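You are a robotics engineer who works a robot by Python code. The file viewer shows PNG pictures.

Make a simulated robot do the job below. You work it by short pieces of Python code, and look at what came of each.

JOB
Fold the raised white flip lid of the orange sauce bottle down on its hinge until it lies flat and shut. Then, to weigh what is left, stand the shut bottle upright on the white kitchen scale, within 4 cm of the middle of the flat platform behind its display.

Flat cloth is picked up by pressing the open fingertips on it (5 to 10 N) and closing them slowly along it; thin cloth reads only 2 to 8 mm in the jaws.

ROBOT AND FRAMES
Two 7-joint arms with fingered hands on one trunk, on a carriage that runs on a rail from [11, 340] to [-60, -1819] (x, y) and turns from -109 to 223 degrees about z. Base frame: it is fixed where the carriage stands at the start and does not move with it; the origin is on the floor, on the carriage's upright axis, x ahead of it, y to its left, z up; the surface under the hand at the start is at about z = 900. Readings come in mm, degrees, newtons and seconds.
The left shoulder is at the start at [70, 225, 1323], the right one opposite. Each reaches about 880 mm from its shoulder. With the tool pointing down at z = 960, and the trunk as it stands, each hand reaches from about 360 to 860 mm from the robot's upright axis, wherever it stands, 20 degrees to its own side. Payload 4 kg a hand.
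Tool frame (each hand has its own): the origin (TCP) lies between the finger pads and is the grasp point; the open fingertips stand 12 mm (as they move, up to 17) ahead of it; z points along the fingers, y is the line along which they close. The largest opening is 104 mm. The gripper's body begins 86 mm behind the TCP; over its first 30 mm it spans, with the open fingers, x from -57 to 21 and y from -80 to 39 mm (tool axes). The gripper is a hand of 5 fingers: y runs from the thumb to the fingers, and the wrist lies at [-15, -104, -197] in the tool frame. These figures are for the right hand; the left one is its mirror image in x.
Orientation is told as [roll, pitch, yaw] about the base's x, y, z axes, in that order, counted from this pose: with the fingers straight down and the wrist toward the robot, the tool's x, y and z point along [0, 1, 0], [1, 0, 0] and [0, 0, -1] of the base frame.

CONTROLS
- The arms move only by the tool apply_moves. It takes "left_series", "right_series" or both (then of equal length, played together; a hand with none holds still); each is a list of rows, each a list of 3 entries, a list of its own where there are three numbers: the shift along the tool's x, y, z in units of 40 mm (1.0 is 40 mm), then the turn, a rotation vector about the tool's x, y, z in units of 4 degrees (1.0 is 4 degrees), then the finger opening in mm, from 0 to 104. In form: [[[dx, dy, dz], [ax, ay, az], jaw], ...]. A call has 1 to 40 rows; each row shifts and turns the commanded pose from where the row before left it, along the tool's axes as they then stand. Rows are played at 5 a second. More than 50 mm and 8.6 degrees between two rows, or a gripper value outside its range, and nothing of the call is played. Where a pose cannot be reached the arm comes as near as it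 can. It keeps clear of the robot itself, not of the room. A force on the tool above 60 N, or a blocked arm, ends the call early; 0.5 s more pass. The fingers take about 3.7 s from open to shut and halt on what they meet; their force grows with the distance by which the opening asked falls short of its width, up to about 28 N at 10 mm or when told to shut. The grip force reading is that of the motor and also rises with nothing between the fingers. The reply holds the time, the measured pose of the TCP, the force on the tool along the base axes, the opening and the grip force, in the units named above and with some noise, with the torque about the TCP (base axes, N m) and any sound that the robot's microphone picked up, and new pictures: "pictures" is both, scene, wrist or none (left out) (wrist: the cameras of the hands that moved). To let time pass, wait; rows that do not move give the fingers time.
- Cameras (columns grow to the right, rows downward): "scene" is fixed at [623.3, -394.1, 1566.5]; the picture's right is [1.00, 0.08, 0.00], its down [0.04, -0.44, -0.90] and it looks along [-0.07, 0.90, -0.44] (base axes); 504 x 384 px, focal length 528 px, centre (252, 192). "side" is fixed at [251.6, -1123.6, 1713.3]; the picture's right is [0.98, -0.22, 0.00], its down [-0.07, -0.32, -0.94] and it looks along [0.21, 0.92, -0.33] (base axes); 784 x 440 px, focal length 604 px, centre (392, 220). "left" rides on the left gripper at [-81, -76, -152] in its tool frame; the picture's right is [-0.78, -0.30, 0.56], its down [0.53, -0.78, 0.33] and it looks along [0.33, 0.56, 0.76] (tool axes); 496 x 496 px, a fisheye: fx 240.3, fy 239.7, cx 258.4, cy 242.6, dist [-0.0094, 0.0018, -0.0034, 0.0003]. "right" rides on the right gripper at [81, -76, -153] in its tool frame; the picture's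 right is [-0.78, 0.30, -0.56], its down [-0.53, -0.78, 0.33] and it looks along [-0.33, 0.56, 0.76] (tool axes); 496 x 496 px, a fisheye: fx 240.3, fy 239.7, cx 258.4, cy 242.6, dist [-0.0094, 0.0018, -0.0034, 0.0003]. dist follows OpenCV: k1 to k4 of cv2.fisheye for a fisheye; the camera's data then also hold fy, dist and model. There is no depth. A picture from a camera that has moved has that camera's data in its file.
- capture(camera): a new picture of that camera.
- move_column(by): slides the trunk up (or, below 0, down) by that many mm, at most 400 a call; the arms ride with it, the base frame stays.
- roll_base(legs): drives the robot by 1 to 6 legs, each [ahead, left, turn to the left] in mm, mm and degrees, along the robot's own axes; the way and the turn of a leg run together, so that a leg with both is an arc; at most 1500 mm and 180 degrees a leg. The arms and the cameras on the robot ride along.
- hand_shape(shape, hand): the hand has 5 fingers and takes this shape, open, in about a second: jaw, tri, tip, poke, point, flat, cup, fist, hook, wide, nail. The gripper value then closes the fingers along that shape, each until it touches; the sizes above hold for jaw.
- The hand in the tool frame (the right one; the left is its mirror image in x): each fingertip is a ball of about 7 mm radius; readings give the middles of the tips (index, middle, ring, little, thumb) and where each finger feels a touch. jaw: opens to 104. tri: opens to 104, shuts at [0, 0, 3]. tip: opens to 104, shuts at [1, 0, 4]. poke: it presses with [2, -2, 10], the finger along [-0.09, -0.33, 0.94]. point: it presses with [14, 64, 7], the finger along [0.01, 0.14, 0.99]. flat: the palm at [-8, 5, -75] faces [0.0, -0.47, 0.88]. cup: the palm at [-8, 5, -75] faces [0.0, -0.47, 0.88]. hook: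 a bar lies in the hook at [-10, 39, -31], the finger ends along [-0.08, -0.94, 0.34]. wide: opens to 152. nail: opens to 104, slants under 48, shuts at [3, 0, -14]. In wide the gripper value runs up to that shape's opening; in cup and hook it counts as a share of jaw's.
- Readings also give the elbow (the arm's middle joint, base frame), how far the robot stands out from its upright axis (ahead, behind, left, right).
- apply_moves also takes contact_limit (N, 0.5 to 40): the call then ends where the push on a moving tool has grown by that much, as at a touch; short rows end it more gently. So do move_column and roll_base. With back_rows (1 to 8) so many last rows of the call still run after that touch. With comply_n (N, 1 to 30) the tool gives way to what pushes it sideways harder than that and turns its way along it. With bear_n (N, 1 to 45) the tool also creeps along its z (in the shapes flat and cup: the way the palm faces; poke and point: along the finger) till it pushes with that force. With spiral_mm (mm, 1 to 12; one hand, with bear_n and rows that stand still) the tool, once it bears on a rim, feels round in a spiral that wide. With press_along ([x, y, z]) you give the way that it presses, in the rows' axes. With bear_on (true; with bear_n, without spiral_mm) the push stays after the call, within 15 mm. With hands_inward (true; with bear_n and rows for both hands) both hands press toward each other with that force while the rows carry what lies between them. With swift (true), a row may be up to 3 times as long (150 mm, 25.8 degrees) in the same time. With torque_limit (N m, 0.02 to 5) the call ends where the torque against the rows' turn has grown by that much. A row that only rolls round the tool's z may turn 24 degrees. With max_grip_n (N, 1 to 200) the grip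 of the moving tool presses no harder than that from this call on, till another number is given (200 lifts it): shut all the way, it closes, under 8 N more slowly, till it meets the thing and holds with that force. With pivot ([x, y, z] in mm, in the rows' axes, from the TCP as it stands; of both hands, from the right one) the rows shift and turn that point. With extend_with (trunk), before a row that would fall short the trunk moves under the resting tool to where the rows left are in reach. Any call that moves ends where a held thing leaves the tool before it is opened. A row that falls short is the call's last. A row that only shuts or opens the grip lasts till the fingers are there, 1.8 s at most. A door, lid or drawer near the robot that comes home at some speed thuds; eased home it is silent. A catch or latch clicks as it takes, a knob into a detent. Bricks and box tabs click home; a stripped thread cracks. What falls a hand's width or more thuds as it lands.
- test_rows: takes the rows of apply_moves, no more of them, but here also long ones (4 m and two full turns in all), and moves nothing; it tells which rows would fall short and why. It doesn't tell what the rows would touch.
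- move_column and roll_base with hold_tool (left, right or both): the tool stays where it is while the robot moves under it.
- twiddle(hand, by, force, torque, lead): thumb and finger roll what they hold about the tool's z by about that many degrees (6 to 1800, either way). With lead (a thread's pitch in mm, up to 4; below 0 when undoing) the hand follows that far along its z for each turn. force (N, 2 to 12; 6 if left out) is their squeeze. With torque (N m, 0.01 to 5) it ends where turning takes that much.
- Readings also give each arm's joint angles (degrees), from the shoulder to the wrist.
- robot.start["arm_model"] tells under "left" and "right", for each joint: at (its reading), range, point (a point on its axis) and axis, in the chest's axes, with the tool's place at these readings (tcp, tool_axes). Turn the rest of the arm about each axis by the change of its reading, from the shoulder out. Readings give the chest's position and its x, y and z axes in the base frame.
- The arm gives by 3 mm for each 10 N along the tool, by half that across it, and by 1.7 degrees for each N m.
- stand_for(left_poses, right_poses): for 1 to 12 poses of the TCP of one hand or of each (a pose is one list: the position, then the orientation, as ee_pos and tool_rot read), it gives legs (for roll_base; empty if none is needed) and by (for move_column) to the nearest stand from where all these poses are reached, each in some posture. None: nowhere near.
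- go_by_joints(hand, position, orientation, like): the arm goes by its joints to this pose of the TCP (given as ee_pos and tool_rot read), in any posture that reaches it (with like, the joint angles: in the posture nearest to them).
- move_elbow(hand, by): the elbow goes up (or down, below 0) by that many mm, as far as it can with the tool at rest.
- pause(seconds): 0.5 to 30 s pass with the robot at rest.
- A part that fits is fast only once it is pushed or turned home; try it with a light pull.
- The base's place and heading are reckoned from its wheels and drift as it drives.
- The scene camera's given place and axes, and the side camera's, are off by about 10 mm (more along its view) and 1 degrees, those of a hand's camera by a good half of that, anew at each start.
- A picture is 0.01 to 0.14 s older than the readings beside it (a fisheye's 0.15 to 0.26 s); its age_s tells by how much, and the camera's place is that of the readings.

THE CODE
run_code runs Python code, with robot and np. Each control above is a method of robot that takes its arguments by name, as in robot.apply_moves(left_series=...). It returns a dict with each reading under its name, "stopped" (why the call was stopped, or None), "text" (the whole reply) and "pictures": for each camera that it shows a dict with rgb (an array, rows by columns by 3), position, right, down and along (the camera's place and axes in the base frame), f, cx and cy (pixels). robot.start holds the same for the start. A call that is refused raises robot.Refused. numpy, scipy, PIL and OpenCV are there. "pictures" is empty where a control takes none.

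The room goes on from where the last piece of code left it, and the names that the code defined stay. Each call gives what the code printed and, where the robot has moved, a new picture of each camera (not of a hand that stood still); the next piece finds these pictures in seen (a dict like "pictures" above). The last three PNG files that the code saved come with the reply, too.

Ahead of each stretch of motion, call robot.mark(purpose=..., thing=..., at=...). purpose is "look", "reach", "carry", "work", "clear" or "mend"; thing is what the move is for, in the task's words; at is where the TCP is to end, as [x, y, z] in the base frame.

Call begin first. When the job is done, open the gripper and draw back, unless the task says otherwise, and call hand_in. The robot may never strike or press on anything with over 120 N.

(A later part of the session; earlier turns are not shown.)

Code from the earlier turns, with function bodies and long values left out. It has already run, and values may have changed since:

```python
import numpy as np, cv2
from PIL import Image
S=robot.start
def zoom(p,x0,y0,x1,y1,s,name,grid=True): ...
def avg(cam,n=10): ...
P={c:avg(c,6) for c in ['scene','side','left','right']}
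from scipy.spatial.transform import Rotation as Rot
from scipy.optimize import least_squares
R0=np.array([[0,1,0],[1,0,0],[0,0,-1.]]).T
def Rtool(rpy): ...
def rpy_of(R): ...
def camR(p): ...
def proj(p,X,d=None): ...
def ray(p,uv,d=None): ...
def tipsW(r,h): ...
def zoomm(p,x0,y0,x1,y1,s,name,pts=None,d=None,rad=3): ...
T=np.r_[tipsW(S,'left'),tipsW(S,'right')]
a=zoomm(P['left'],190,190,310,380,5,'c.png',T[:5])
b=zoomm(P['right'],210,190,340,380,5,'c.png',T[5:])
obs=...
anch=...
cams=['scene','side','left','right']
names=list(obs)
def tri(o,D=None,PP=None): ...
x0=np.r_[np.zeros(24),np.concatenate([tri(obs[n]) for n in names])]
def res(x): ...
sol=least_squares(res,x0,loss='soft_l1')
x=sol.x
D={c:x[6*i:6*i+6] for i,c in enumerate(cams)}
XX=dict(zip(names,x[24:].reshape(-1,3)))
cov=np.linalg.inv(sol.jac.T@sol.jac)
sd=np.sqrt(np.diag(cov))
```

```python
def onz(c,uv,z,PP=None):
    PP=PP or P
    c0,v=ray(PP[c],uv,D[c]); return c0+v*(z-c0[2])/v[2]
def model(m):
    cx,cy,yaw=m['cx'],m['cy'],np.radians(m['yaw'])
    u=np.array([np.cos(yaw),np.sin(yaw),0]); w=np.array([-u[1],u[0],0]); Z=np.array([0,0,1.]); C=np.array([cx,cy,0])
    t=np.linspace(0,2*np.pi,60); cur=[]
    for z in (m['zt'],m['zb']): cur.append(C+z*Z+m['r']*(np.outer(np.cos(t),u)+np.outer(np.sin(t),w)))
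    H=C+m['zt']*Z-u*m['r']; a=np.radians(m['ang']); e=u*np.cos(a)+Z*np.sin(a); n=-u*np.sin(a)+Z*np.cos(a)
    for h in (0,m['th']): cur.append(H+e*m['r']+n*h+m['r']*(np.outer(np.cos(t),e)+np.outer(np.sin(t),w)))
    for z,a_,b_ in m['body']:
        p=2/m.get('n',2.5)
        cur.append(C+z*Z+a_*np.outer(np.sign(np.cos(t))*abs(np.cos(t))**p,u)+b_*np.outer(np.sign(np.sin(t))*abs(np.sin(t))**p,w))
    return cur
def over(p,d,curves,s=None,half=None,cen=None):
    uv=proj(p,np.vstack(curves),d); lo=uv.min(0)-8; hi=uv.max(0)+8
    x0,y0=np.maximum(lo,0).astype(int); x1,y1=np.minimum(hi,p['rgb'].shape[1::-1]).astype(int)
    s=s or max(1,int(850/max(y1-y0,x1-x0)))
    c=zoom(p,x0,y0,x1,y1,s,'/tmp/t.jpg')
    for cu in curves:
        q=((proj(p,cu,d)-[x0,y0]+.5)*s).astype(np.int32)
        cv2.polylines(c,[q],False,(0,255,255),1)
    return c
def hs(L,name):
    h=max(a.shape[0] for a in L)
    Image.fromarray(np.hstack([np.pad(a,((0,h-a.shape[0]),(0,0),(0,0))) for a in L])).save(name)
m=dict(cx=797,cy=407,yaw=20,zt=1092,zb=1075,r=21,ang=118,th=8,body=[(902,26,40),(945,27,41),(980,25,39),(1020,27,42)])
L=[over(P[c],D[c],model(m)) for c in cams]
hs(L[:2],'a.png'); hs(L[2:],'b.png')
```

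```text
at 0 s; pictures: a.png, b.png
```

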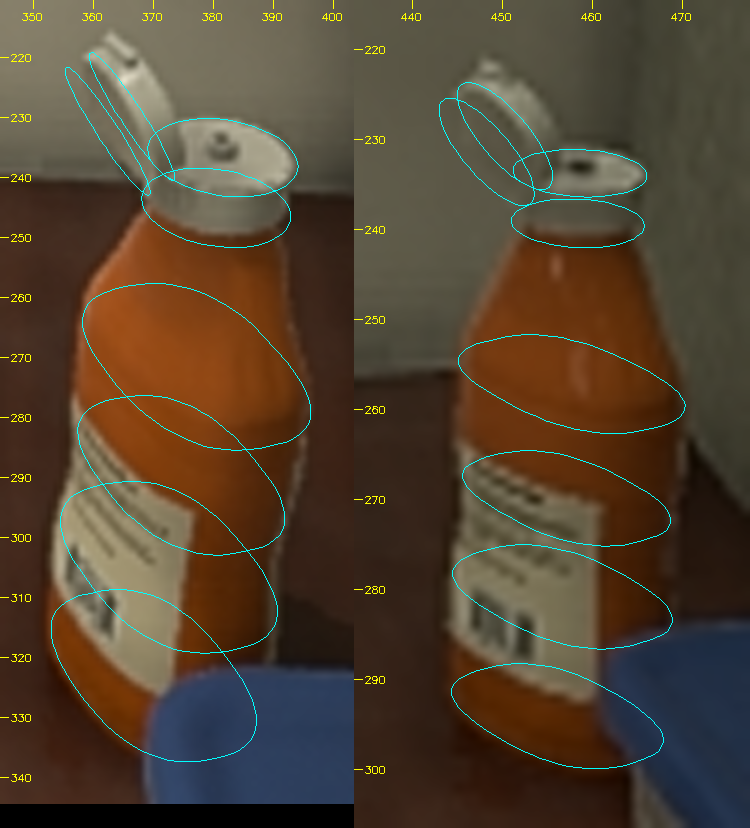

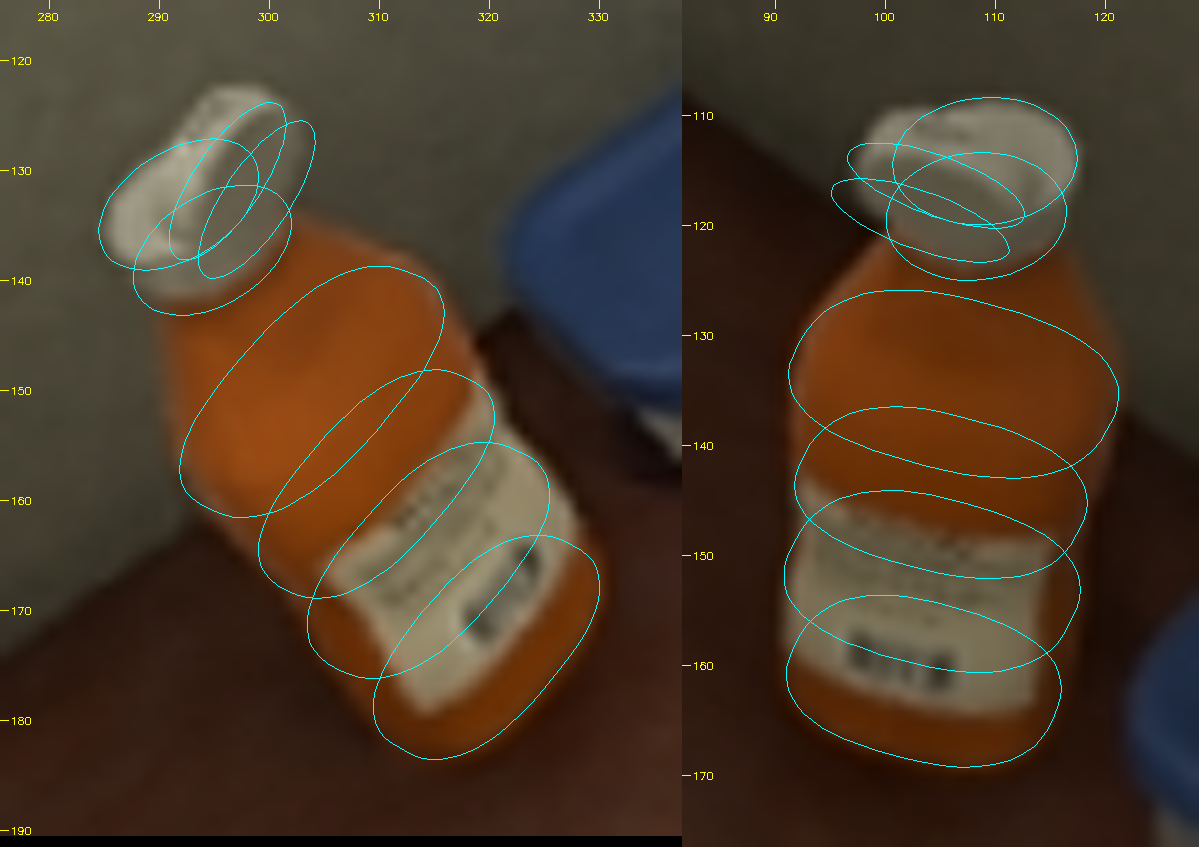

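```python
def model(m,body=True):
    cx,cy,yaw=m['cx'],m['cy'],np.radians(m['yaw'])
    u=np.array([np.cos(yaw),np.sin(yaw),0]); w=np.array([-u[1],u[0],0]); Z=np.array([0,0,1.]); C=np.array([cx,cy,0])
    t=np.linspace(0,2*np.pi,60); cur=[]
    for z in (m['zt'],m['zb']): cur.append(C+z*Z+m['r']*(np.outer(np.cos(t),u)+np.outer(np.sin(t),w)))
    H=C+(m['zt']+m['hz'])*Z-u*m['hr']; a=np.radians(m['ang']); e=u*np.cos(a)+Z*np.sin(a); n=-u*np.sin(a)+Z*np.cos(a)
    for h in (-m['hz'],m['th']-m['hz']): cur.append(H+e*m['hr']+n*h+m['r']*(np.outer(np.cos(t),e)+np.outer(np.sin(t),w)))
    if body:
      for z,a_,b_ in m['body']:
        p=2/m.get('n',2.5)
        cur.append(C+z*Z+a_*np.outer(np.sign(np.cos(t))*abs(np.cos(t))**p,u)+b_*np.outer(np.sign(np.sin(t))*abs(np.sin(t))**p,w))
    return cur
m=dict(cx=797.3,cy=406.5,yaw=20,zt=1092,zb=1078.5,r=20,ang=116,th=8,hz=4,hr=20.5,body=[(902,26,40),(930,27.5,42.5),(975,26,39.5),(1022,27.5,42.5)])
L=[over(P[c],D[c],model(m,False),s=14) for c in cams]
hs(L[:2],'a.png'); hs(L[2:],'b.png')
# top-down view at scale height
def ortho(c,z,xr,yr,s=2,PP=None,d=None):
    PP=PP or P
    xs=np.arange(xr[1],xr[0],-1/s); ys=np.arange(yr[1],yr[0],-1/s)
    G=np.stack([*np.meshgrid(xs,ys,indexing='ij'),np.full((len(xs),len(ys)),z)],-1)
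    uv=proj(PP[c],G.reshape(-1,3),D[c] if d is None else d).reshape(len(xs),len(ys),2).astype(np.float32)
    o=cv2.remap(PP[c]['rgb'],uv[...,0],uv[...,1],cv2.INTER_CUBIC)
    st=50 if s<3 else 20
    for X in range(int(np.ceil(xr[0]/st))*st,xr[1],st): cv2.putText(o,'-'+str(X),(0,int((xr[1]-X)*s)+4),0,.4,(255,255,0),1)
    for Y in range(int(np.ceil(yr[0]/st))*st,yr[1],st): cv2.putText(o,'|'+str(Y),(int((yr[1]-Y)*s)-1,12),0,.4,(255,255,0),1)
    return o
hs([ortho('left',917,(340,940),(200,740),1.3),ortho('right',960,(340,940),(100,600),1.3)],'c.png')
for uv in [(420,18),(420,27),(541,30),(541,43),(657,29),(657,42)]:
    c0,v=ray(P['side'],uv,D['side']); print(uv,[ (c0+v*(z-c0[2])/v[2]).round() for z in (1670,1690,1700)], c0+v*(885-c0[0])/v[0])
for uv in [(606,142),(500,95)]:
    c0,v=ray(P['side'],uv,D['side']); print(uv, c0+v*(895-c0[0])/v[0])
print(tri({'scene':(415.5,331),'right':(142,151.5)},D))
print(tri({'side':(391,326.5),'right':(121,277),'left':(436.5,171.5)},D))
```

```text
(420, 18) [array([ 714.,  557., 1670.]), array([ 458., -366., 1690.]), array([ 331., -827., 1700.])] [ 885.   1176.58 1656.55]
(420, 27) [array([ 533.,  -97., 1670.]), array([ 378., -658., 1690.]), array([ 300., -938., 1700.])] [ 885.   1174.35 1624.69]
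(541, 30) [array([ 680., -242., 1670.]), array([ 444., -723., 1690.]), array([ 325., -963., 1700.])] [ 885.    174.78 1652.69]
(541, 43) [array([ 536., -538., 1670.]), array([ 379., -855., 1690.]), array([  301., -1014.,  1700.])] [ 885.    169.57 1625.43]
(657, 29) [array([ 883., -233., 1670.]), array([ 534., -719., 1690.]), array([ 360., -962., 1700.])] [ 885.   -229.61 1669.86]
(657, 42) [array([ 662., -543., 1670.]), array([ 436., -858., 1690.]), array([  322., -1015.,  1700.])] [ 885.   -234.3  1650.37]
(606, 142) [ 895.   -112.34 1462.88]
(500, 95) [ 895.    403.75 1479.14]
[852.5  311.73 970.86]
[542.54 160.73 961.09]
at 0 s; pictures: a.png, b.png, c.png
```

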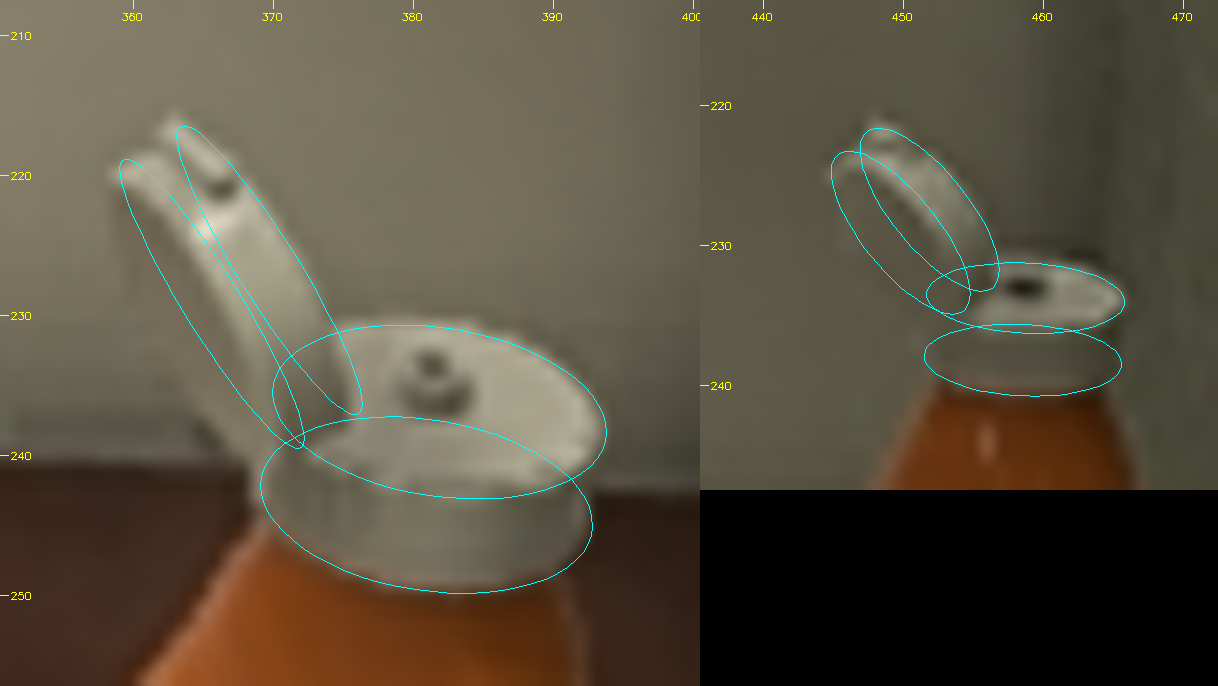

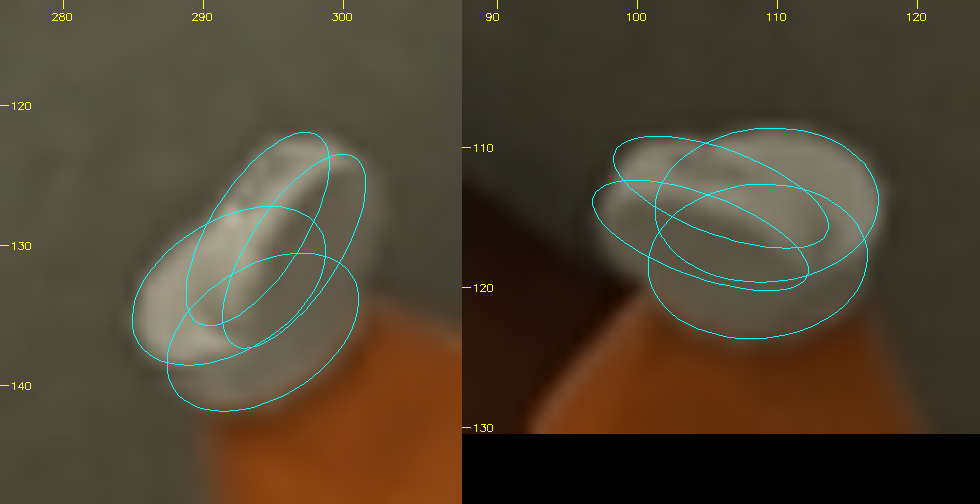

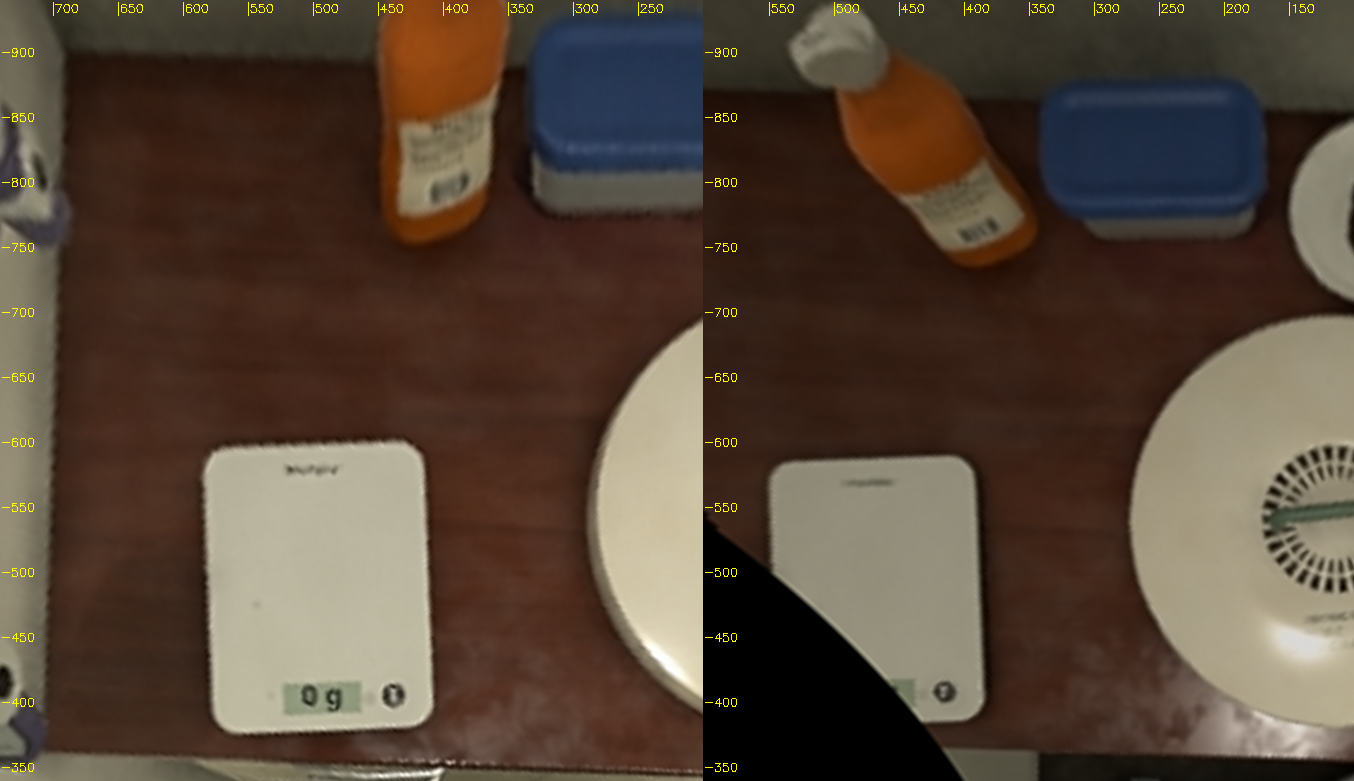

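```python
zoom(P['left'],330,310,470,490,5,'a.png')
for uv in [(353.5,336.5),(366,369),(398,466)]: print(onz('left',uv,0))
for uv in [(20,300),(8,325)]: print(onz('right',uv,0))
AM=S['arm_model']
def fk(h,q,chest=None):
    a=AM[h]; R=np.eye(3); t=np.zeros(3); pts=[]; axs=[]
    for i in range(7):
        p=np.array(a['point'][i]); ax=np.array(a['axis'][i]); ax=ax/np.linalg.norm(ax)
        pts.append(R@p+t); axs.append(R@ax)
        Ri=Rot.from_rotvec(ax*np.radians(q[i]-a['at'][i])).as_matrix()
        t=R@(p-Ri@p)+t; R=R@Ri
    tcp=R@np.array(a['tcp'])+t; Rt=R@np.array(a['tool_axes']).T; pts=np.array(pts); axs=np.array(axs)
    if chest is not None:
        c,Rc=chest; tcp=c+Rc@tcp; Rt=Rc@Rt; pts=c+pts@Rc.T; axs=axs@Rc.T
    return tcp,Rt,pts,axs
def chest_at(by,h,z): return np.array([by*0.033,by,z]),Rot.from_euler('z',h,degrees=True).as_matrix()
for h in('left','right'):
    q=np.array(AM[h]['at']); 
    for e in (2,20,30,40,50,60,90,120,144):
        q[3]=e; _,_,pts,_=fk(h,q); print(h,e,np.linalg.norm(pts[5]-pts[1]).round(),end='; ')
    print()
Z=np.array([0,0,1.])
def Rgrasp(phi,pitch):
    p=np.radians(phi); t=np.radians(pitch)
    z=np.array([np.cos(p)*np.cos(t),np.sin(p)*np.cos(t),-np.sin(t)]); y=np.array([-np.sin(p),np.cos(p),0]); return np.c_[np.cross(y,z),y,z]
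def Rpoke(head,pitch): return Rtool([0,-pitch,head])
LG=[797,406,995,*rpy_of(Rgrasp(-70,15))]; LS=[510,497,1015,*rpy_of(Rgrasp(-30,15))]
RP=[[740,386,1118,*rpy_of(Rpoke(35,42))],[806,410,1108,*rpy_of(Rpoke(35,25))]]
print(LG,LS,RP)
f=lambda L:[[float(v) for v in p] for p in L]
print(robot.stand_for(left_poses=f([LG,LS]),right_poses=f(RP)))
print(robot.stand_for(left_poses=f([LG,LS])))
print(robot.test_rows(left_series=[[[0,2,2],[0,0,0],104]]))
```

```text
[398.48 718.74   0.  ]
[179.69 727.14   0.  ]
[-549.12  751.74    0.  ]
[226.76 727.26   0.  ]
[ 44.09 732.19   0.  ]
left 2 661.0; left 20 657.0; left 30 648.0; left 40 634.0; left 50 615.0; left 60 592.0; left 90 495.0; left 120 365.0; left 144 243.0; 
right 2 661.0; right 20 657.0; right 30 648.0; right 40 634.0; right 50 615.0; right 60 592.0; right 90 495.0; right 120 365.0; right 144 243.0; 
[797, 406, 995, np.float64(-74.99999999999999), np.float64(0.0), np.float64(20.0)] [510, 497, 1015, np.float64(-75.0), np.float64(0.0), np.float64(59.99999999999999)] [[740, 386, 1118, np.float64(0.0), np.float64(-41.99999999999999), np.float64(35.0)], [806, 410, 1108, np.float64(-3.1805546814635168e-15), np.float64(-25.00000000000001), np.float64(35.0)]]
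{'stopped': None, 'text': 'legs: [[11.1, 340.1, 0.0]]\nby: -100.0', 'legs': [[11.1, 340.1, 0.0]], 'by': -100.0, 'pictures': {}}
{'stopped': None, 'text': 'legs: [[6.3, 192.9, 0.0], [0.0, 0.0, -30.0]]\nby: -100.0', 'legs': [[6.3, 192.9, 0.0], [0.0, 0.0, -30.0]], 'by': -100.0, 'pictures': {}}
{'stopped': None, 'text': 'every row is in reach\nleft fingertips at the last pose, as now bent (base frame): [[512.0, 516.0, 1232.0], [513.0, 533.0, 1231.0], [514.0, 550.0, 1235.0], [511.0, 565.0, 1254.0], [395.0, 521.0, 1233.0]]', 'every row is in reach': '', 'left fingertips at the last pose, as now bent (base frame)': [[512.0, 516.0, 1232.0], [513.0, 533.0, 1231.0], [514.0, 550.0, 1235.0], [511.0, 565.0, 1254.0], [395.0, 521.0, 1233.0]], 'pictures': {}}
at 0 s; pictures: scene, side, a.png
```

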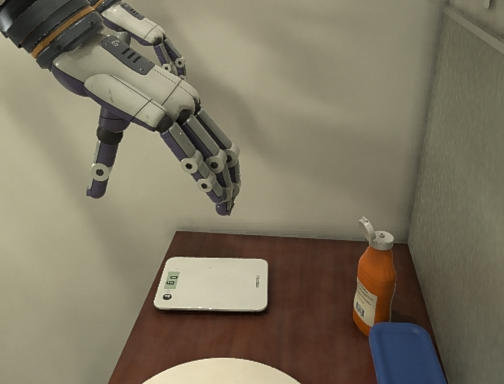

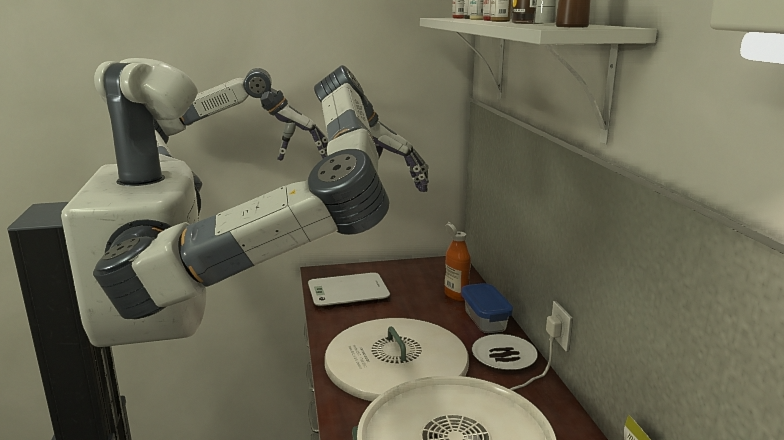

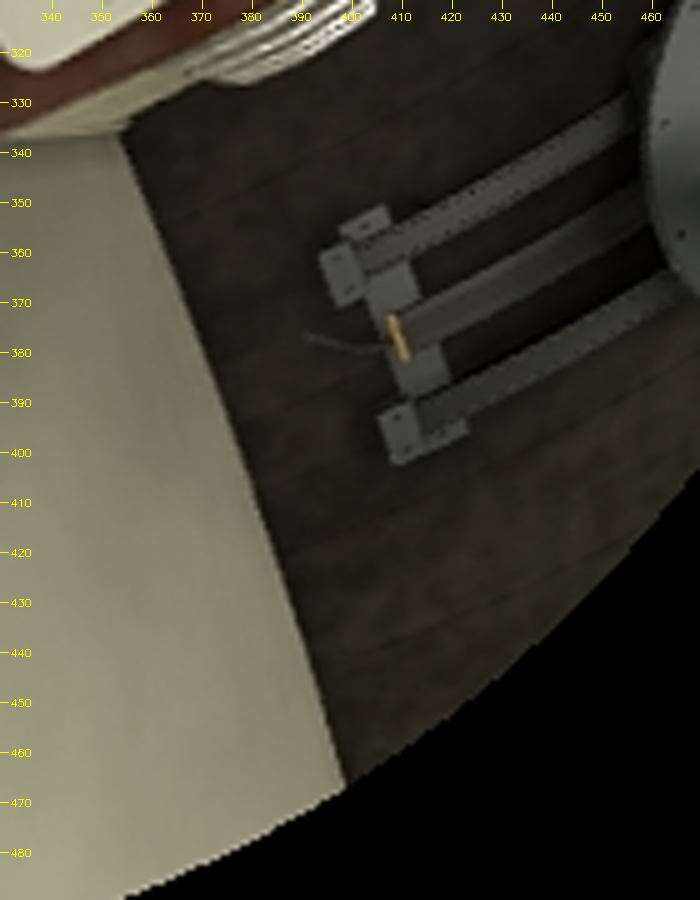

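```python
def ik(h,q,p,R,chest,it=60,bias=None):
    q=np.array(q,float); rg=np.array(AM[h]['range'])
    for k in range(it):
        t,Rt,pts,axs=fk(h,q,chest)
        e=np.r_[(p-t)/1000,Rot.from_matrix(R@Rt.T).as_rotvec()*0.3]
        if np.linalg.norm(e)<1e-4: break
        J=np.r_[np.cross(axs,(t-pts)/1000).T,axs.T*0.3]
        dq=J.T@np.linalg.solve(J@J.T+1e-4*np.eye(6),e); dq=np.degrees(dq); dq*=min(1,10/np.abs(dq).max())
        q=np.clip(q+dq,rg[:,0]+2,rg[:,1]-2)
    return q,np.linalg.norm(e)*1000
rng=np.random.default_rng(0)
def allik(h,p,R,chest,n=25):
    rg=np.array(AM[h]['range']); out=[]
    for i in range(n):
        q0=np.array(AM[h]['at'])+rng.normal(0,45,7); q0=np.clip(q0,rg[:,0]+5,rg[:,1]-5)
        q,e=ik(h,q0,np.array(p,float),R,chest)
        if e<1: out.append(np.r_[q,fk(h,q,chest)[2][3]])
    out=np.array(out); return out[np.argsort(out[:,-1])] if len(out) else out
np.set_printoptions(precision=0)
ch=chest_at(210,10,1170)
print(allik('left',[797,406,995],Rgrasp(-70,15),ch,14))
print(allik('left',[510,497,1015],Rgrasp(-20,15),ch,14))
print(allik('right',[806,410,1108],Rpoke(35,28),ch,10))
np.set_printoptions(precision=2)
```

```text
[[  60.   16.  -42.   47.  100.  -30.   23.  313.  575. 1020.]
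 [  61.   16.  -43.   47.  101.  -30.   23.  313.  576. 1021.]
 [  61.   16.  -43.   47.  101.  -30.   22.  313.  577. 1021.]
 [  61.   17.  -44.   47.  102.  -30.   22.  313.  578. 1023.]
 [  62.   17.  -46.   47.  104.  -29.   22.  313.  581. 1025.]
 [  71.   22.  -73.   47.  141.  -20.    8.  319.  607. 1069.]
 [  75.   23.  -85.   47.  162.  -18.   -4.  322.  611. 1090.]
 [  75.   23.  -85.   47.  162.  -18.   -4.  322.  611. 1090.]
 [  85.   22. -111.   47.   34.   19.  144.  334.  607. 1136.]
 [  96.   14. -145.   47.   80.   31.  127.  352.  571. 1186.]]
[[   1.    2.   -6.  137.  -15.  -61.   94.   60.  459.  831.]
 [   2.   10.  -10.  137.  -17.  -63.  103.   58.  506.  836.]
 [   0.  -18.    3.  137.  -10.  -56.   70.   76.  347.  846.]
 [   1.  -21.    5.  137.   -8.  -56.   66.   81.  329.  852.]
 [   9.   32.  -24.  137.  -19.  -71.  128.   70.  626.  884.]
 [  45.   58.  -68.  137.  -15.  -82.  164.  131.  742. 1036.]
 [ -61.  145.   26.  137.    0.  -90. -140.  256.  673. 1293.]]
[[  78.   -4.  -39.   46. -149.   50. -170.  437.   97. 1116.]
 [  78.   -4.  -39.   46. -149.   50. -170.  437.   97. 1116.]
 [  80.   -2.  -45.   46. -144.   48. -167.  441.   87. 1125.]
 [  82.   -1.  -51.   46. -140.   47. -164.  444.   80. 1133.]
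 [  86.    2.  -64.   46. -131.   43. -158.  449.   66. 1157.]
 [  96.    4.  -90.   46. -114.   34. -149.  449.   54. 1205.]
 [ 102.    3. -106.   46. -102.   27. -145.  444.   58. 1238.]
 [ 109.    1. -123.   46.  -86.   20. -144.  434.   71. 1268.]]
at 0 s; pictures: none, as the robot has not moved
```

```python
from scipy.spatial.transform import Slerp
BY,HH,ZS=185,11,1190
ch=chest_at(BY,HH,ZS); ch0=chest_at(0,0,1323.9)
def swivel(h,q,chest):
    _,_,pts,_=fk(h,q,chest); a=pts[5]-pts[1]; a/=np.linalg.norm(a); e=pts[3]-pts[1]; e-=a*(e@a)
    d=-Z+a*a[2]; d/=np.linalg.norm(d); o=np.cross(a,d)*(1 if h=='left' else -1)
    return np.degrees(np.arctan2(e@o,e@d))
def ik_sw(h,q0,p,R,chest,sw):
    def r(q):
        t,Rt,_,_=fk(h,q,chest); return np.r_[t-p,Rot.from_matrix(R@Rt.T).as_rotvec()*300,swivel(h,q,chest)-sw]
    rg=np.array(AM[h]['range']); s=least_squares(r,q0,bounds=(rg[:,0],rg[:,1])); return s.x,s.cost
pre=np.array([600,500,1075.]); Rpre=Rgrasp(-35,22)
qpre,c=ik_sw('left',[20,20,-20,120,-15,-60,110],pre,Rpre,ch,28); print(qpre,c)
qpre2,c=ik_sw('left',[20,20,-20,120,150,60,-60],pre,Rpre,ch,28); print(qpre2,c)
q0=np.array(AM['left']['at'])
for s in np.linspace(0,1,9):
    t,R,pts,_=fk('left',q0+(qpre-q0)*s,ch0); print(t.round(),pts[3].round(),pts[5].round(),(t+R@[58,74,0]).round())
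def sim(h,q,way,chest,n=6):
    for (p0,Ra),(p1,Rb) in zip(way[:-1],way[1:]):
        sl=Slerp([0,1],Rot.from_matrix([Ra,Rb]))
        for k,s in enumerate(np.linspace(0,1,n*4+1)[1:]):
            q,e=ik(h,q,np.array(p0)*(1-s)+np.array(p1)*s,sl(s).as_matrix(),chest)
            if k%4==3:
                t,R,pts,_=fk(h,q,chest); print(t.round(),q.round(),'el',pts[3].round(),'wr',pts[5].round(),round(swivel(h,q,chest)),round(e,1))
    return q
Rg=Rgrasp(-67,22); G=np.array([797,406,995.])
q=sim('left',qpre,[(pre,Rpre),(G-85*Rg[:,2],Rg),(G,Rg),(G+45*Z,Rg),([510,497,1040],Rgrasp(-15,22)),([510,497,1015],Rgrasp(-15,22))],ch,4)
qr=np.array(AM['right']['at']); t,R,_,_=fk('right',qr,ch)
q=sim('right',qr,[(t,R),([735,384,1116],Rpoke(35,44)),([806,410,1108],Rpoke(35,26))],ch,4)
```

```text
[ 26.19  25.48 -11.2  118.43  16.08 -65.44  94.42] 3.1113840925815353e-26
[ 25.82  37.69 -34.54 119.3  164.    56.29 -47.04] 3571.667737139554
[ 374.  522. 1316.] [ -28.  543. 1394.] [ 270.  536. 1513.] [ 448.  580. 1316.]
[ 434.  491. 1287.] [  30.  560. 1369.] [ 325.  505. 1482.] [ 506.  551. 1288.]
[ 489.  449. 1260.] [  84.  565. 1335.] [ 368.  469. 1448.] [ 558.  512. 1262.]
[ 535.  400. 1237.] [ 133.  558. 1292.] [ 401.  431. 1413.] [ 602.  466. 1238.]
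[ 573.  347. 1220.] [ 173.  540. 1244.] [ 423.  392. 1379.] [ 636.  417. 1217.]
[ 602.  295. 1210.] [ 202.  510. 1193.] [ 436.  354. 1348.] [ 660.  368. 1199.]
[ 623.  250. 1206.] [ 221.  471. 1143.] [ 442.  319. 1319.] [ 675.  324. 1184.]
[ 636.  216. 1207.] [ 228.  423. 1096.] [ 442.  287. 1292.] [ 682.  289. 1170.]
[ 643.  196. 1209.] [ 224.  368. 1056.] [ 437.  259. 1269.] [ 681.  263. 1155.]
[ 642.  495. 1063.] [ 31.  27. -14. 107.  27. -56.  86.] el [175. 599. 939.] wr [ 432.  547. 1123.] 30 0.0
[ 683.  489. 1051.] [ 38.  27. -18.  93.  41. -48.  74.] el [202. 606. 962.] wr [ 483.  570. 1111.] 33 0.0
[ 725.  484. 1039.] [ 46.  26. -23.  77.  59. -43.  55.] el [237. 603. 989.] wr [ 538.  592. 1099.] 35 0.0
[ 766.  479. 1027.] [ 56.  20. -24.  55.  77. -45.  29.] el [ 284.  577. 1024.] wr [ 596.  611. 1087.] 31 0.0
[ 774.  460. 1019.] [ 56.  18. -24.  53.  76. -43.  29.] el [ 290.  566. 1023.] wr [ 604.  593. 1079.] 30 0.0
[ 782.  442. 1011.] [ 56.  15. -25.  51.  76. -42.  29.] el [ 296.  554. 1022.] wr [ 612.  575. 1071.] 30 0.0
[ 789.  424. 1003.] [ 57.  13. -26.  49.  75. -40.  29.] el [ 302.  542. 1023.] wr [ 619.  557. 1063.] 29 0.0
[797. 406. 995.] [ 57.  11. -26.  47.  75. -38.  28.] el [ 308.  529. 1024.] wr [ 627.  539. 1055.] 28 0.1
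[ 797.  406. 1006.] [ 58.  11. -27.  48.  74. -39.  30.] el [ 309.  532. 1027.] wr [ 627.  539. 1066.] 29 0.0
[ 797.  406. 1017.] [ 59.  12. -27.  49.  73. -39.  32.] el [ 310.  534. 1031.] wr [ 627.  539. 1078.] 29 0.0
[ 797.  406. 1029.] [ 59.  12. -27.  50.  72. -40.  34.] el [ 311.  536. 1034.] wr [ 627.  539. 1089.] 30 0.0
[ 797.  406. 1040.] [ 60.  12. -28.  51.  71. -41.  36.] el [ 313.  539. 1038.] wr [ 627.  539. 1100.] 30 0.0
[ 725.  429. 1040.] [ 44.  22. -27.  84.  39. -43.  75.] el [241. 580. 975.] wr [ 530.  520. 1100.] 34 0.0
[ 653.  452. 1040.] [ 31.  23. -20. 106.  16. -55.  94.] el [184. 575. 928.] wr [ 443.  496. 1100.] 30 0.0
[ 582.  474. 1040.] [ 20.  21. -16. 123.  -1. -68. 103.] el [135. 558. 897.] wr [ 366.  470. 1100.] 26 0.0
[ 510.  497. 1040.] [ 11.  19. -16. 136. -17. -79. 108.] el [ 91. 536. 876.] wr [ 301.  445. 1100.] 22 0.0
[ 510.  497. 1034.] [ 10.  19. -16. 136. -17. -78. 109.] el [ 85. 536. 875.] wr [ 301.  445. 1094.] 22 0.0
[ 510.  497. 1028.] [  9.  19. -16. 135. -18. -77. 109.] el [ 80. 535. 874.] wr [ 301.  445. 1088.] 22 0.0
[ 510.  497. 1021.] [  8.  19. -16. 135. -18. -75. 110.] el [ 75. 535. 873.] wr [ 301.  445. 1081.] 22 0.0
[ 510.  497. 1015.] [  7.  19. -16. 134. -19. -74. 111.] el [ 70. 534. 872.] wr [ 301.  445. 1075.] 22 0.0
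[ 562.  338. 1198.] [ 107.   16.  -79.   96. -118.   89. -107.] el [ 443.  -33. 1290.] wr [ 434.  277. 1371.] 91 0.0
[ 620.  353. 1170.] [ 101.   18.  -83.   96. -132.   75. -109.] el [ 451.  -48. 1257.] wr [ 471.  267. 1314.] 90 0.0
[ 677.  369. 1143.] [  95.   20.  -86.   91. -148.   58. -109.] el [ 456.  -56. 1218.] wr [ 516.  258. 1251.] 89 0.0
[ 729.  386. 1108.] [  85.   19.  -84.   81. -162.   40. -107.] el [ 456.  -49. 1166.] wr [ 570.  250. 1186.] 84 23.4
[ 753.  390. 1114.] [  89.   16.  -86.   74. -155.   37. -113.] el [ 458.  -31. 1185.] wr [ 593.  260. 1200.] 87 0.0
[ 770.  397. 1112.] [  92.   12.  -90.   65. -142.   35. -122.] el [ 458.   -8. 1204.] wr [ 616.  271. 1214.] 90 0.0
[ 788.  403. 1110.] [  95.    7.  -92.   54. -127.   33. -134.] el [ 454.   22. 1216.] wr [ 641.  282. 1227.] 93 0.0
[ 806.  410. 1108.] [  95.   -0.  -90.   39. -111.   34. -152.] el [ 446.   63. 1218.] wr [ 667.  294. 1240.] 92 0.0
at 0 s; pictures: none, as the robot has not moved
```

```python
def show(r,hands=('left','right')):
    print('stopped:',r['stopped'],'t',r.get('time'))
    for h in hands:
        print(h,*[f"{k}={r.get(h+'_'+k)}" for k in ('ee_pos','tool_rot','contact_force','wrist_torque','finger_gap','finger_force','joint angles','elbow')])
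    std={'stopped','text','time','pictures'}|{h+'_'+k for h in('left','right') for k in ('ee_pos','tool_rot','contact_force','wrist_torque','finger_gap','finger_force','joint angles','elbow','shape','fingertips')}
    print({k:v for k,v in r.items() if k not in std})
fl=lambda v:[float(a) for a in v]
t,R,_,_=fk('left',qpre,ch0)
robot.mark(purpose='reach',thing='orange sauce bottle',at=[797,406,995])
r=robot.go_by_joints(hand='left',position=fl(t),orientation=fl(rpy_of(R)),like=fl(qpre))
show(r)
```

```text
stopped: None t 3.2
left ee_pos=[642.9, 196.2, 1209.1] tool_rot=[-68.0, 0.1, 44.0] contact_force=[-0.2, 0.2, 0.9] wrist_torque=[-0.02, -0.04, 0.0] finger_gap=103.7 finger_force=0.1 joint angles=[54.9, 57.8, -57.4, 118.5, 15.1, -54.1, 139.7] elbow=[239.5, 503.9, 1216.6]
right ee_pos=[515.6, 39.4, 1358.2] tool_rot=[0.0, 0.0, 0.1] contact_force=[-0.5, 0.2, -0.2] wrist_torque=[0.01, -0.03, 0.0] finger_gap=103.8 finger_force=0.0 joint angles=[111.6, 12.1, -74.5, 93.2, -104.7, 102.6, -102.5] elbow=[381.3, -278.4, 1452.8]
{'trunk travel left (down, up)': [-818.0, 122.0], 'robot x, y, heading': [-1.3, 1.5, -0.1], 'stands out': [700.0, 228.0, 580.0, 2043.0], 'chest position': [-0.9, -0.5, 1323.5], 'chest axes': [[1.0, 0.0, 0.0], [0.0, 1.0, 0.0], [0.0, 0.0, 1.0]]}
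at 3 s; pictures: scene, left, side
```

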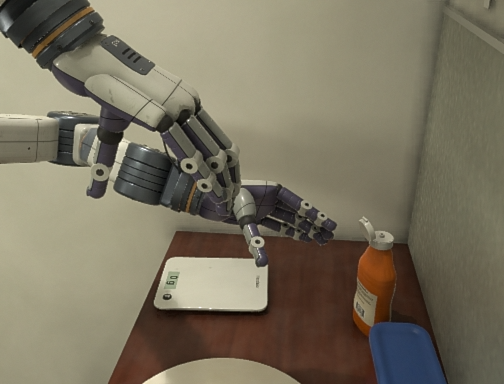

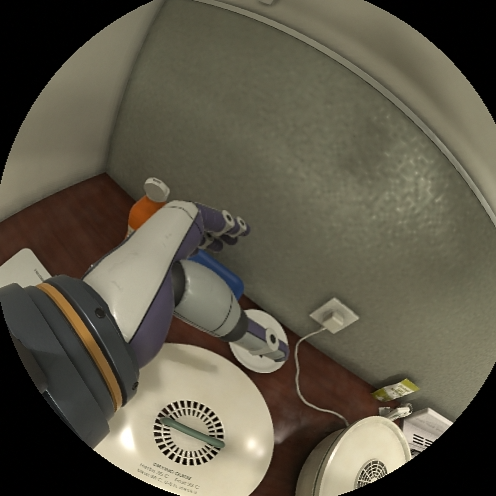

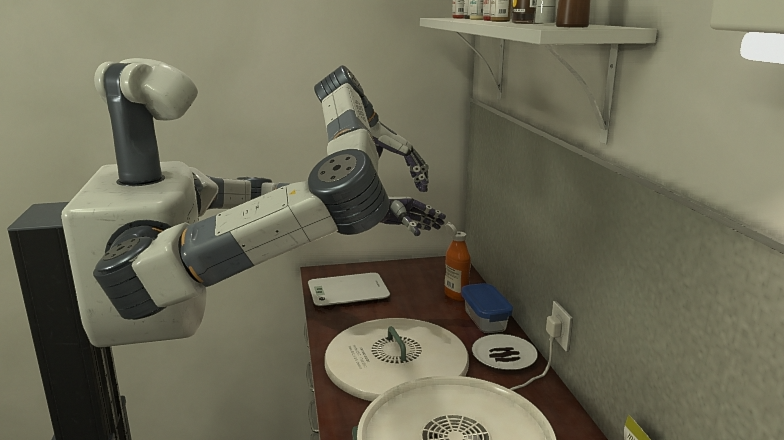

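```python
P1={c:avg(c,4) for c in ['scene','side','left']}; r1=r
r=robot.move_elbow(hand='left',by=-165)
show(r); print(swivel('left',r['left_joint angles'],ch0))
```

```text
stopped: None t 5.1
left ee_pos=[642.6, 196.2, 1209.2] tool_rot=[-67.9, 0.0, 44.0] contact_force=[0.7, 0.2, -0.1] wrist_torque=[0.01, 0.0, -0.01] finger_gap=103.7 finger_force=0.1 joint angles=[26.1, 24.5, -10.4, 118.5, 16.0, -65.9, 93.3] elbow=[226.0, 362.3, 1052.8]
right ee_pos=[515.4, 39.5, 1358.2] tool_rot=[0.0, 0.0, 0.1] contact_force=[-0.1, -0.3, -0.6] wrist_torque=[0.01, -0.01, 0.0] finger_gap=103.8 finger_force=0.0 joint angles=[111.5, 12.1, -74.6, 93.3, -104.8, 102.5, -102.5] elbow=[378.9, -277.6, 1452.2]
{'trunk travel left (down, up)': [-818.0, 122.0], 'robot x, y, heading': [-1.3, 1.5, -0.1], 'stands out': [699.0, 228.0, 564.0, 2043.0], 'chest position': [-1.0, -0.4, 1324.3], 'chest axes': [[1.0, 0.0, 0.0001], [0.0, 1.0, -0.0001], [-0.0001, 0.0001, 1.0]]}
26.772513960790715
at 5 s; pictures: scene, side
```

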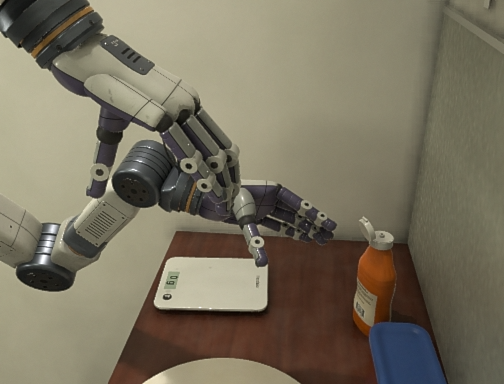

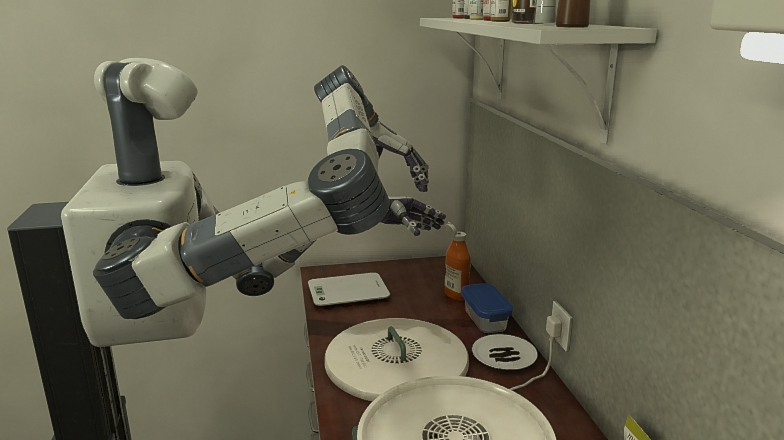

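```python
P1={c:avg(c,4) for c in ['scene','side','left','right']}; r1=r
robot.mark(purpose='reach',thing='orange sauce bottle',at=[600,500,1075])
r=robot.roll_base(legs=[[23,183,11]])
show(r)
x_,y_,h_=r['robot x, y, heading']
if r['stopped'] is None and abs(y_-185)<30 and abs(h_-11)<3:
    r=robot.move_column(by=-130); show(r)
```

```text
stopped: None t 7.2
left ee_pos=[603.1, 497.4, 1207.3] tool_rot=[-67.9, 0.2, 54.4] contact_force=[-0.4, 0.2, -0.2] wrist_torque=[0.01, -0.03, -0.03] finger_gap=103.7 finger_force=0.0 joint angles=[26.1, 24.6, -10.5, 118.5, 16.0, -65.8, 93.4] elbow=[159.7, 587.2, 1054.4]
right ee_pos=[506.5, 320.3, 1357.2] tool_rot=[-0.1, 0.0, 10.4] contact_force=[-0.4, -0.5, -0.4] wrist_torque=[-0.01, -0.01, 0.0] finger_gap=103.8 finger_force=0.0 joint angles=[111.5, 12.1, -74.6, 93.3, -104.8, 102.5, -102.5] elbow=[432.1, -18.2, 1450.3]
{'trunk travel left (down, up)': [-818.0, 122.0], 'robot x, y, heading': [7.6, 187.4, 9.9], 'stands out': [700.0, 594.0, 436.0, 2204.0], 'chest position': [5.3, 190.5, 1323.5], 'chest axes': [[0.9838, 0.1791, -0.0001], [-0.1791, 0.9838, -0.0021], [-0.0003, 0.0021, 1.0]]}
stopped: None t 9.3
left ee_pos=[602.2, 495.5, 1079.6] tool_rot=[-68.1, 0.0, 54.3] contact_force=[0.3, -0.1, 0.2] wrist_torque=[0.02, -0.01, -0.03] finger_gap=103.7 finger_force=0.0 joint angles=[26.2, 24.6, -10.5, 118.6, 16.0, -66.0, 93.5] elbow=[159.9, 583.1, 924.9]
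right ee_pos=[505.2, 317.9, 1228.5] tool_rot=[0.0, 0.0, 10.3] contact_force=[0.1, 0.7, -0.4] wrist_torque=[-0.01, -0.05, -0.02] finger_gap=103.8 finger_force=0.0 joint angles=[111.6, 12.0, -74.5, 93.2, -104.7, 102.6, -102.5] elbow=[430.4, -18.6, 1319.6]
{'trunk travel left (down, up)': [-688.0, 252.0], 'robot x, y, heading': [7.6, 187.5, 9.9], 'stands out': [699.0, 593.0, 434.0, 2204.0], 'chest position': [5.4, 187.2, 1193.8], 'chest axes': [[0.9839, 0.1789, 0.0004], [-0.1789, 0.9839, 0.0], [-0.0004, -0.0001, 1.0]]}
at 9 s; pictures: scene, right, left, side
```

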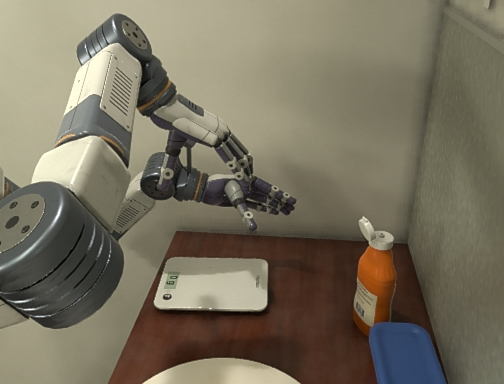

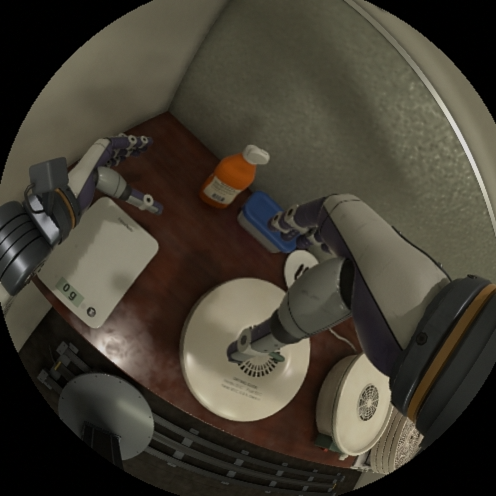

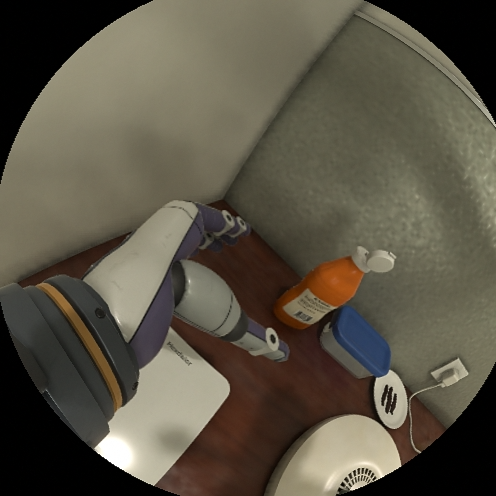

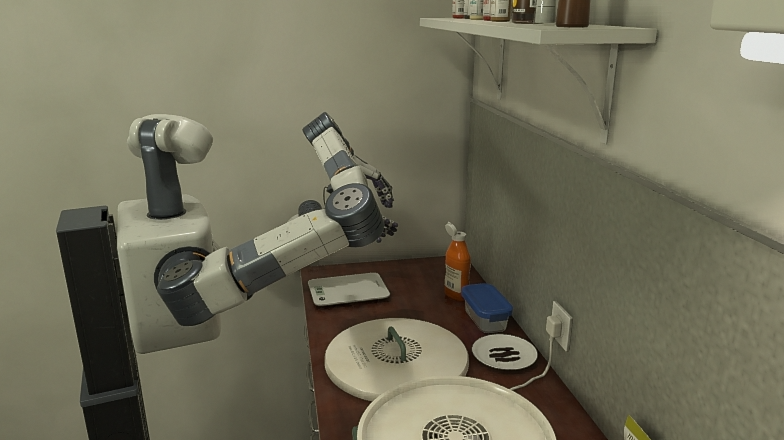

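```python
P2={c:avg(c,5) for c in cams}; r2=r
allp=np.array(list(XX.values())); T2=np.r_[tipsW(r2,'left'),tipsW(r2,'right')]
zoomm(P2['left'],265,235,405,345,8,'a.png',allp,D['left'],2)
zoomm(P2['right'],140,100,290,220,8,'b.png',np.r_[allp,T2[:5]],D['right'],2)
zoomm(P2['scene'],150,160,310,240,7,'c.png',T2,D['scene'],2)
```

```text
at 9 s; pictures: a.png, b.png, c.png
```

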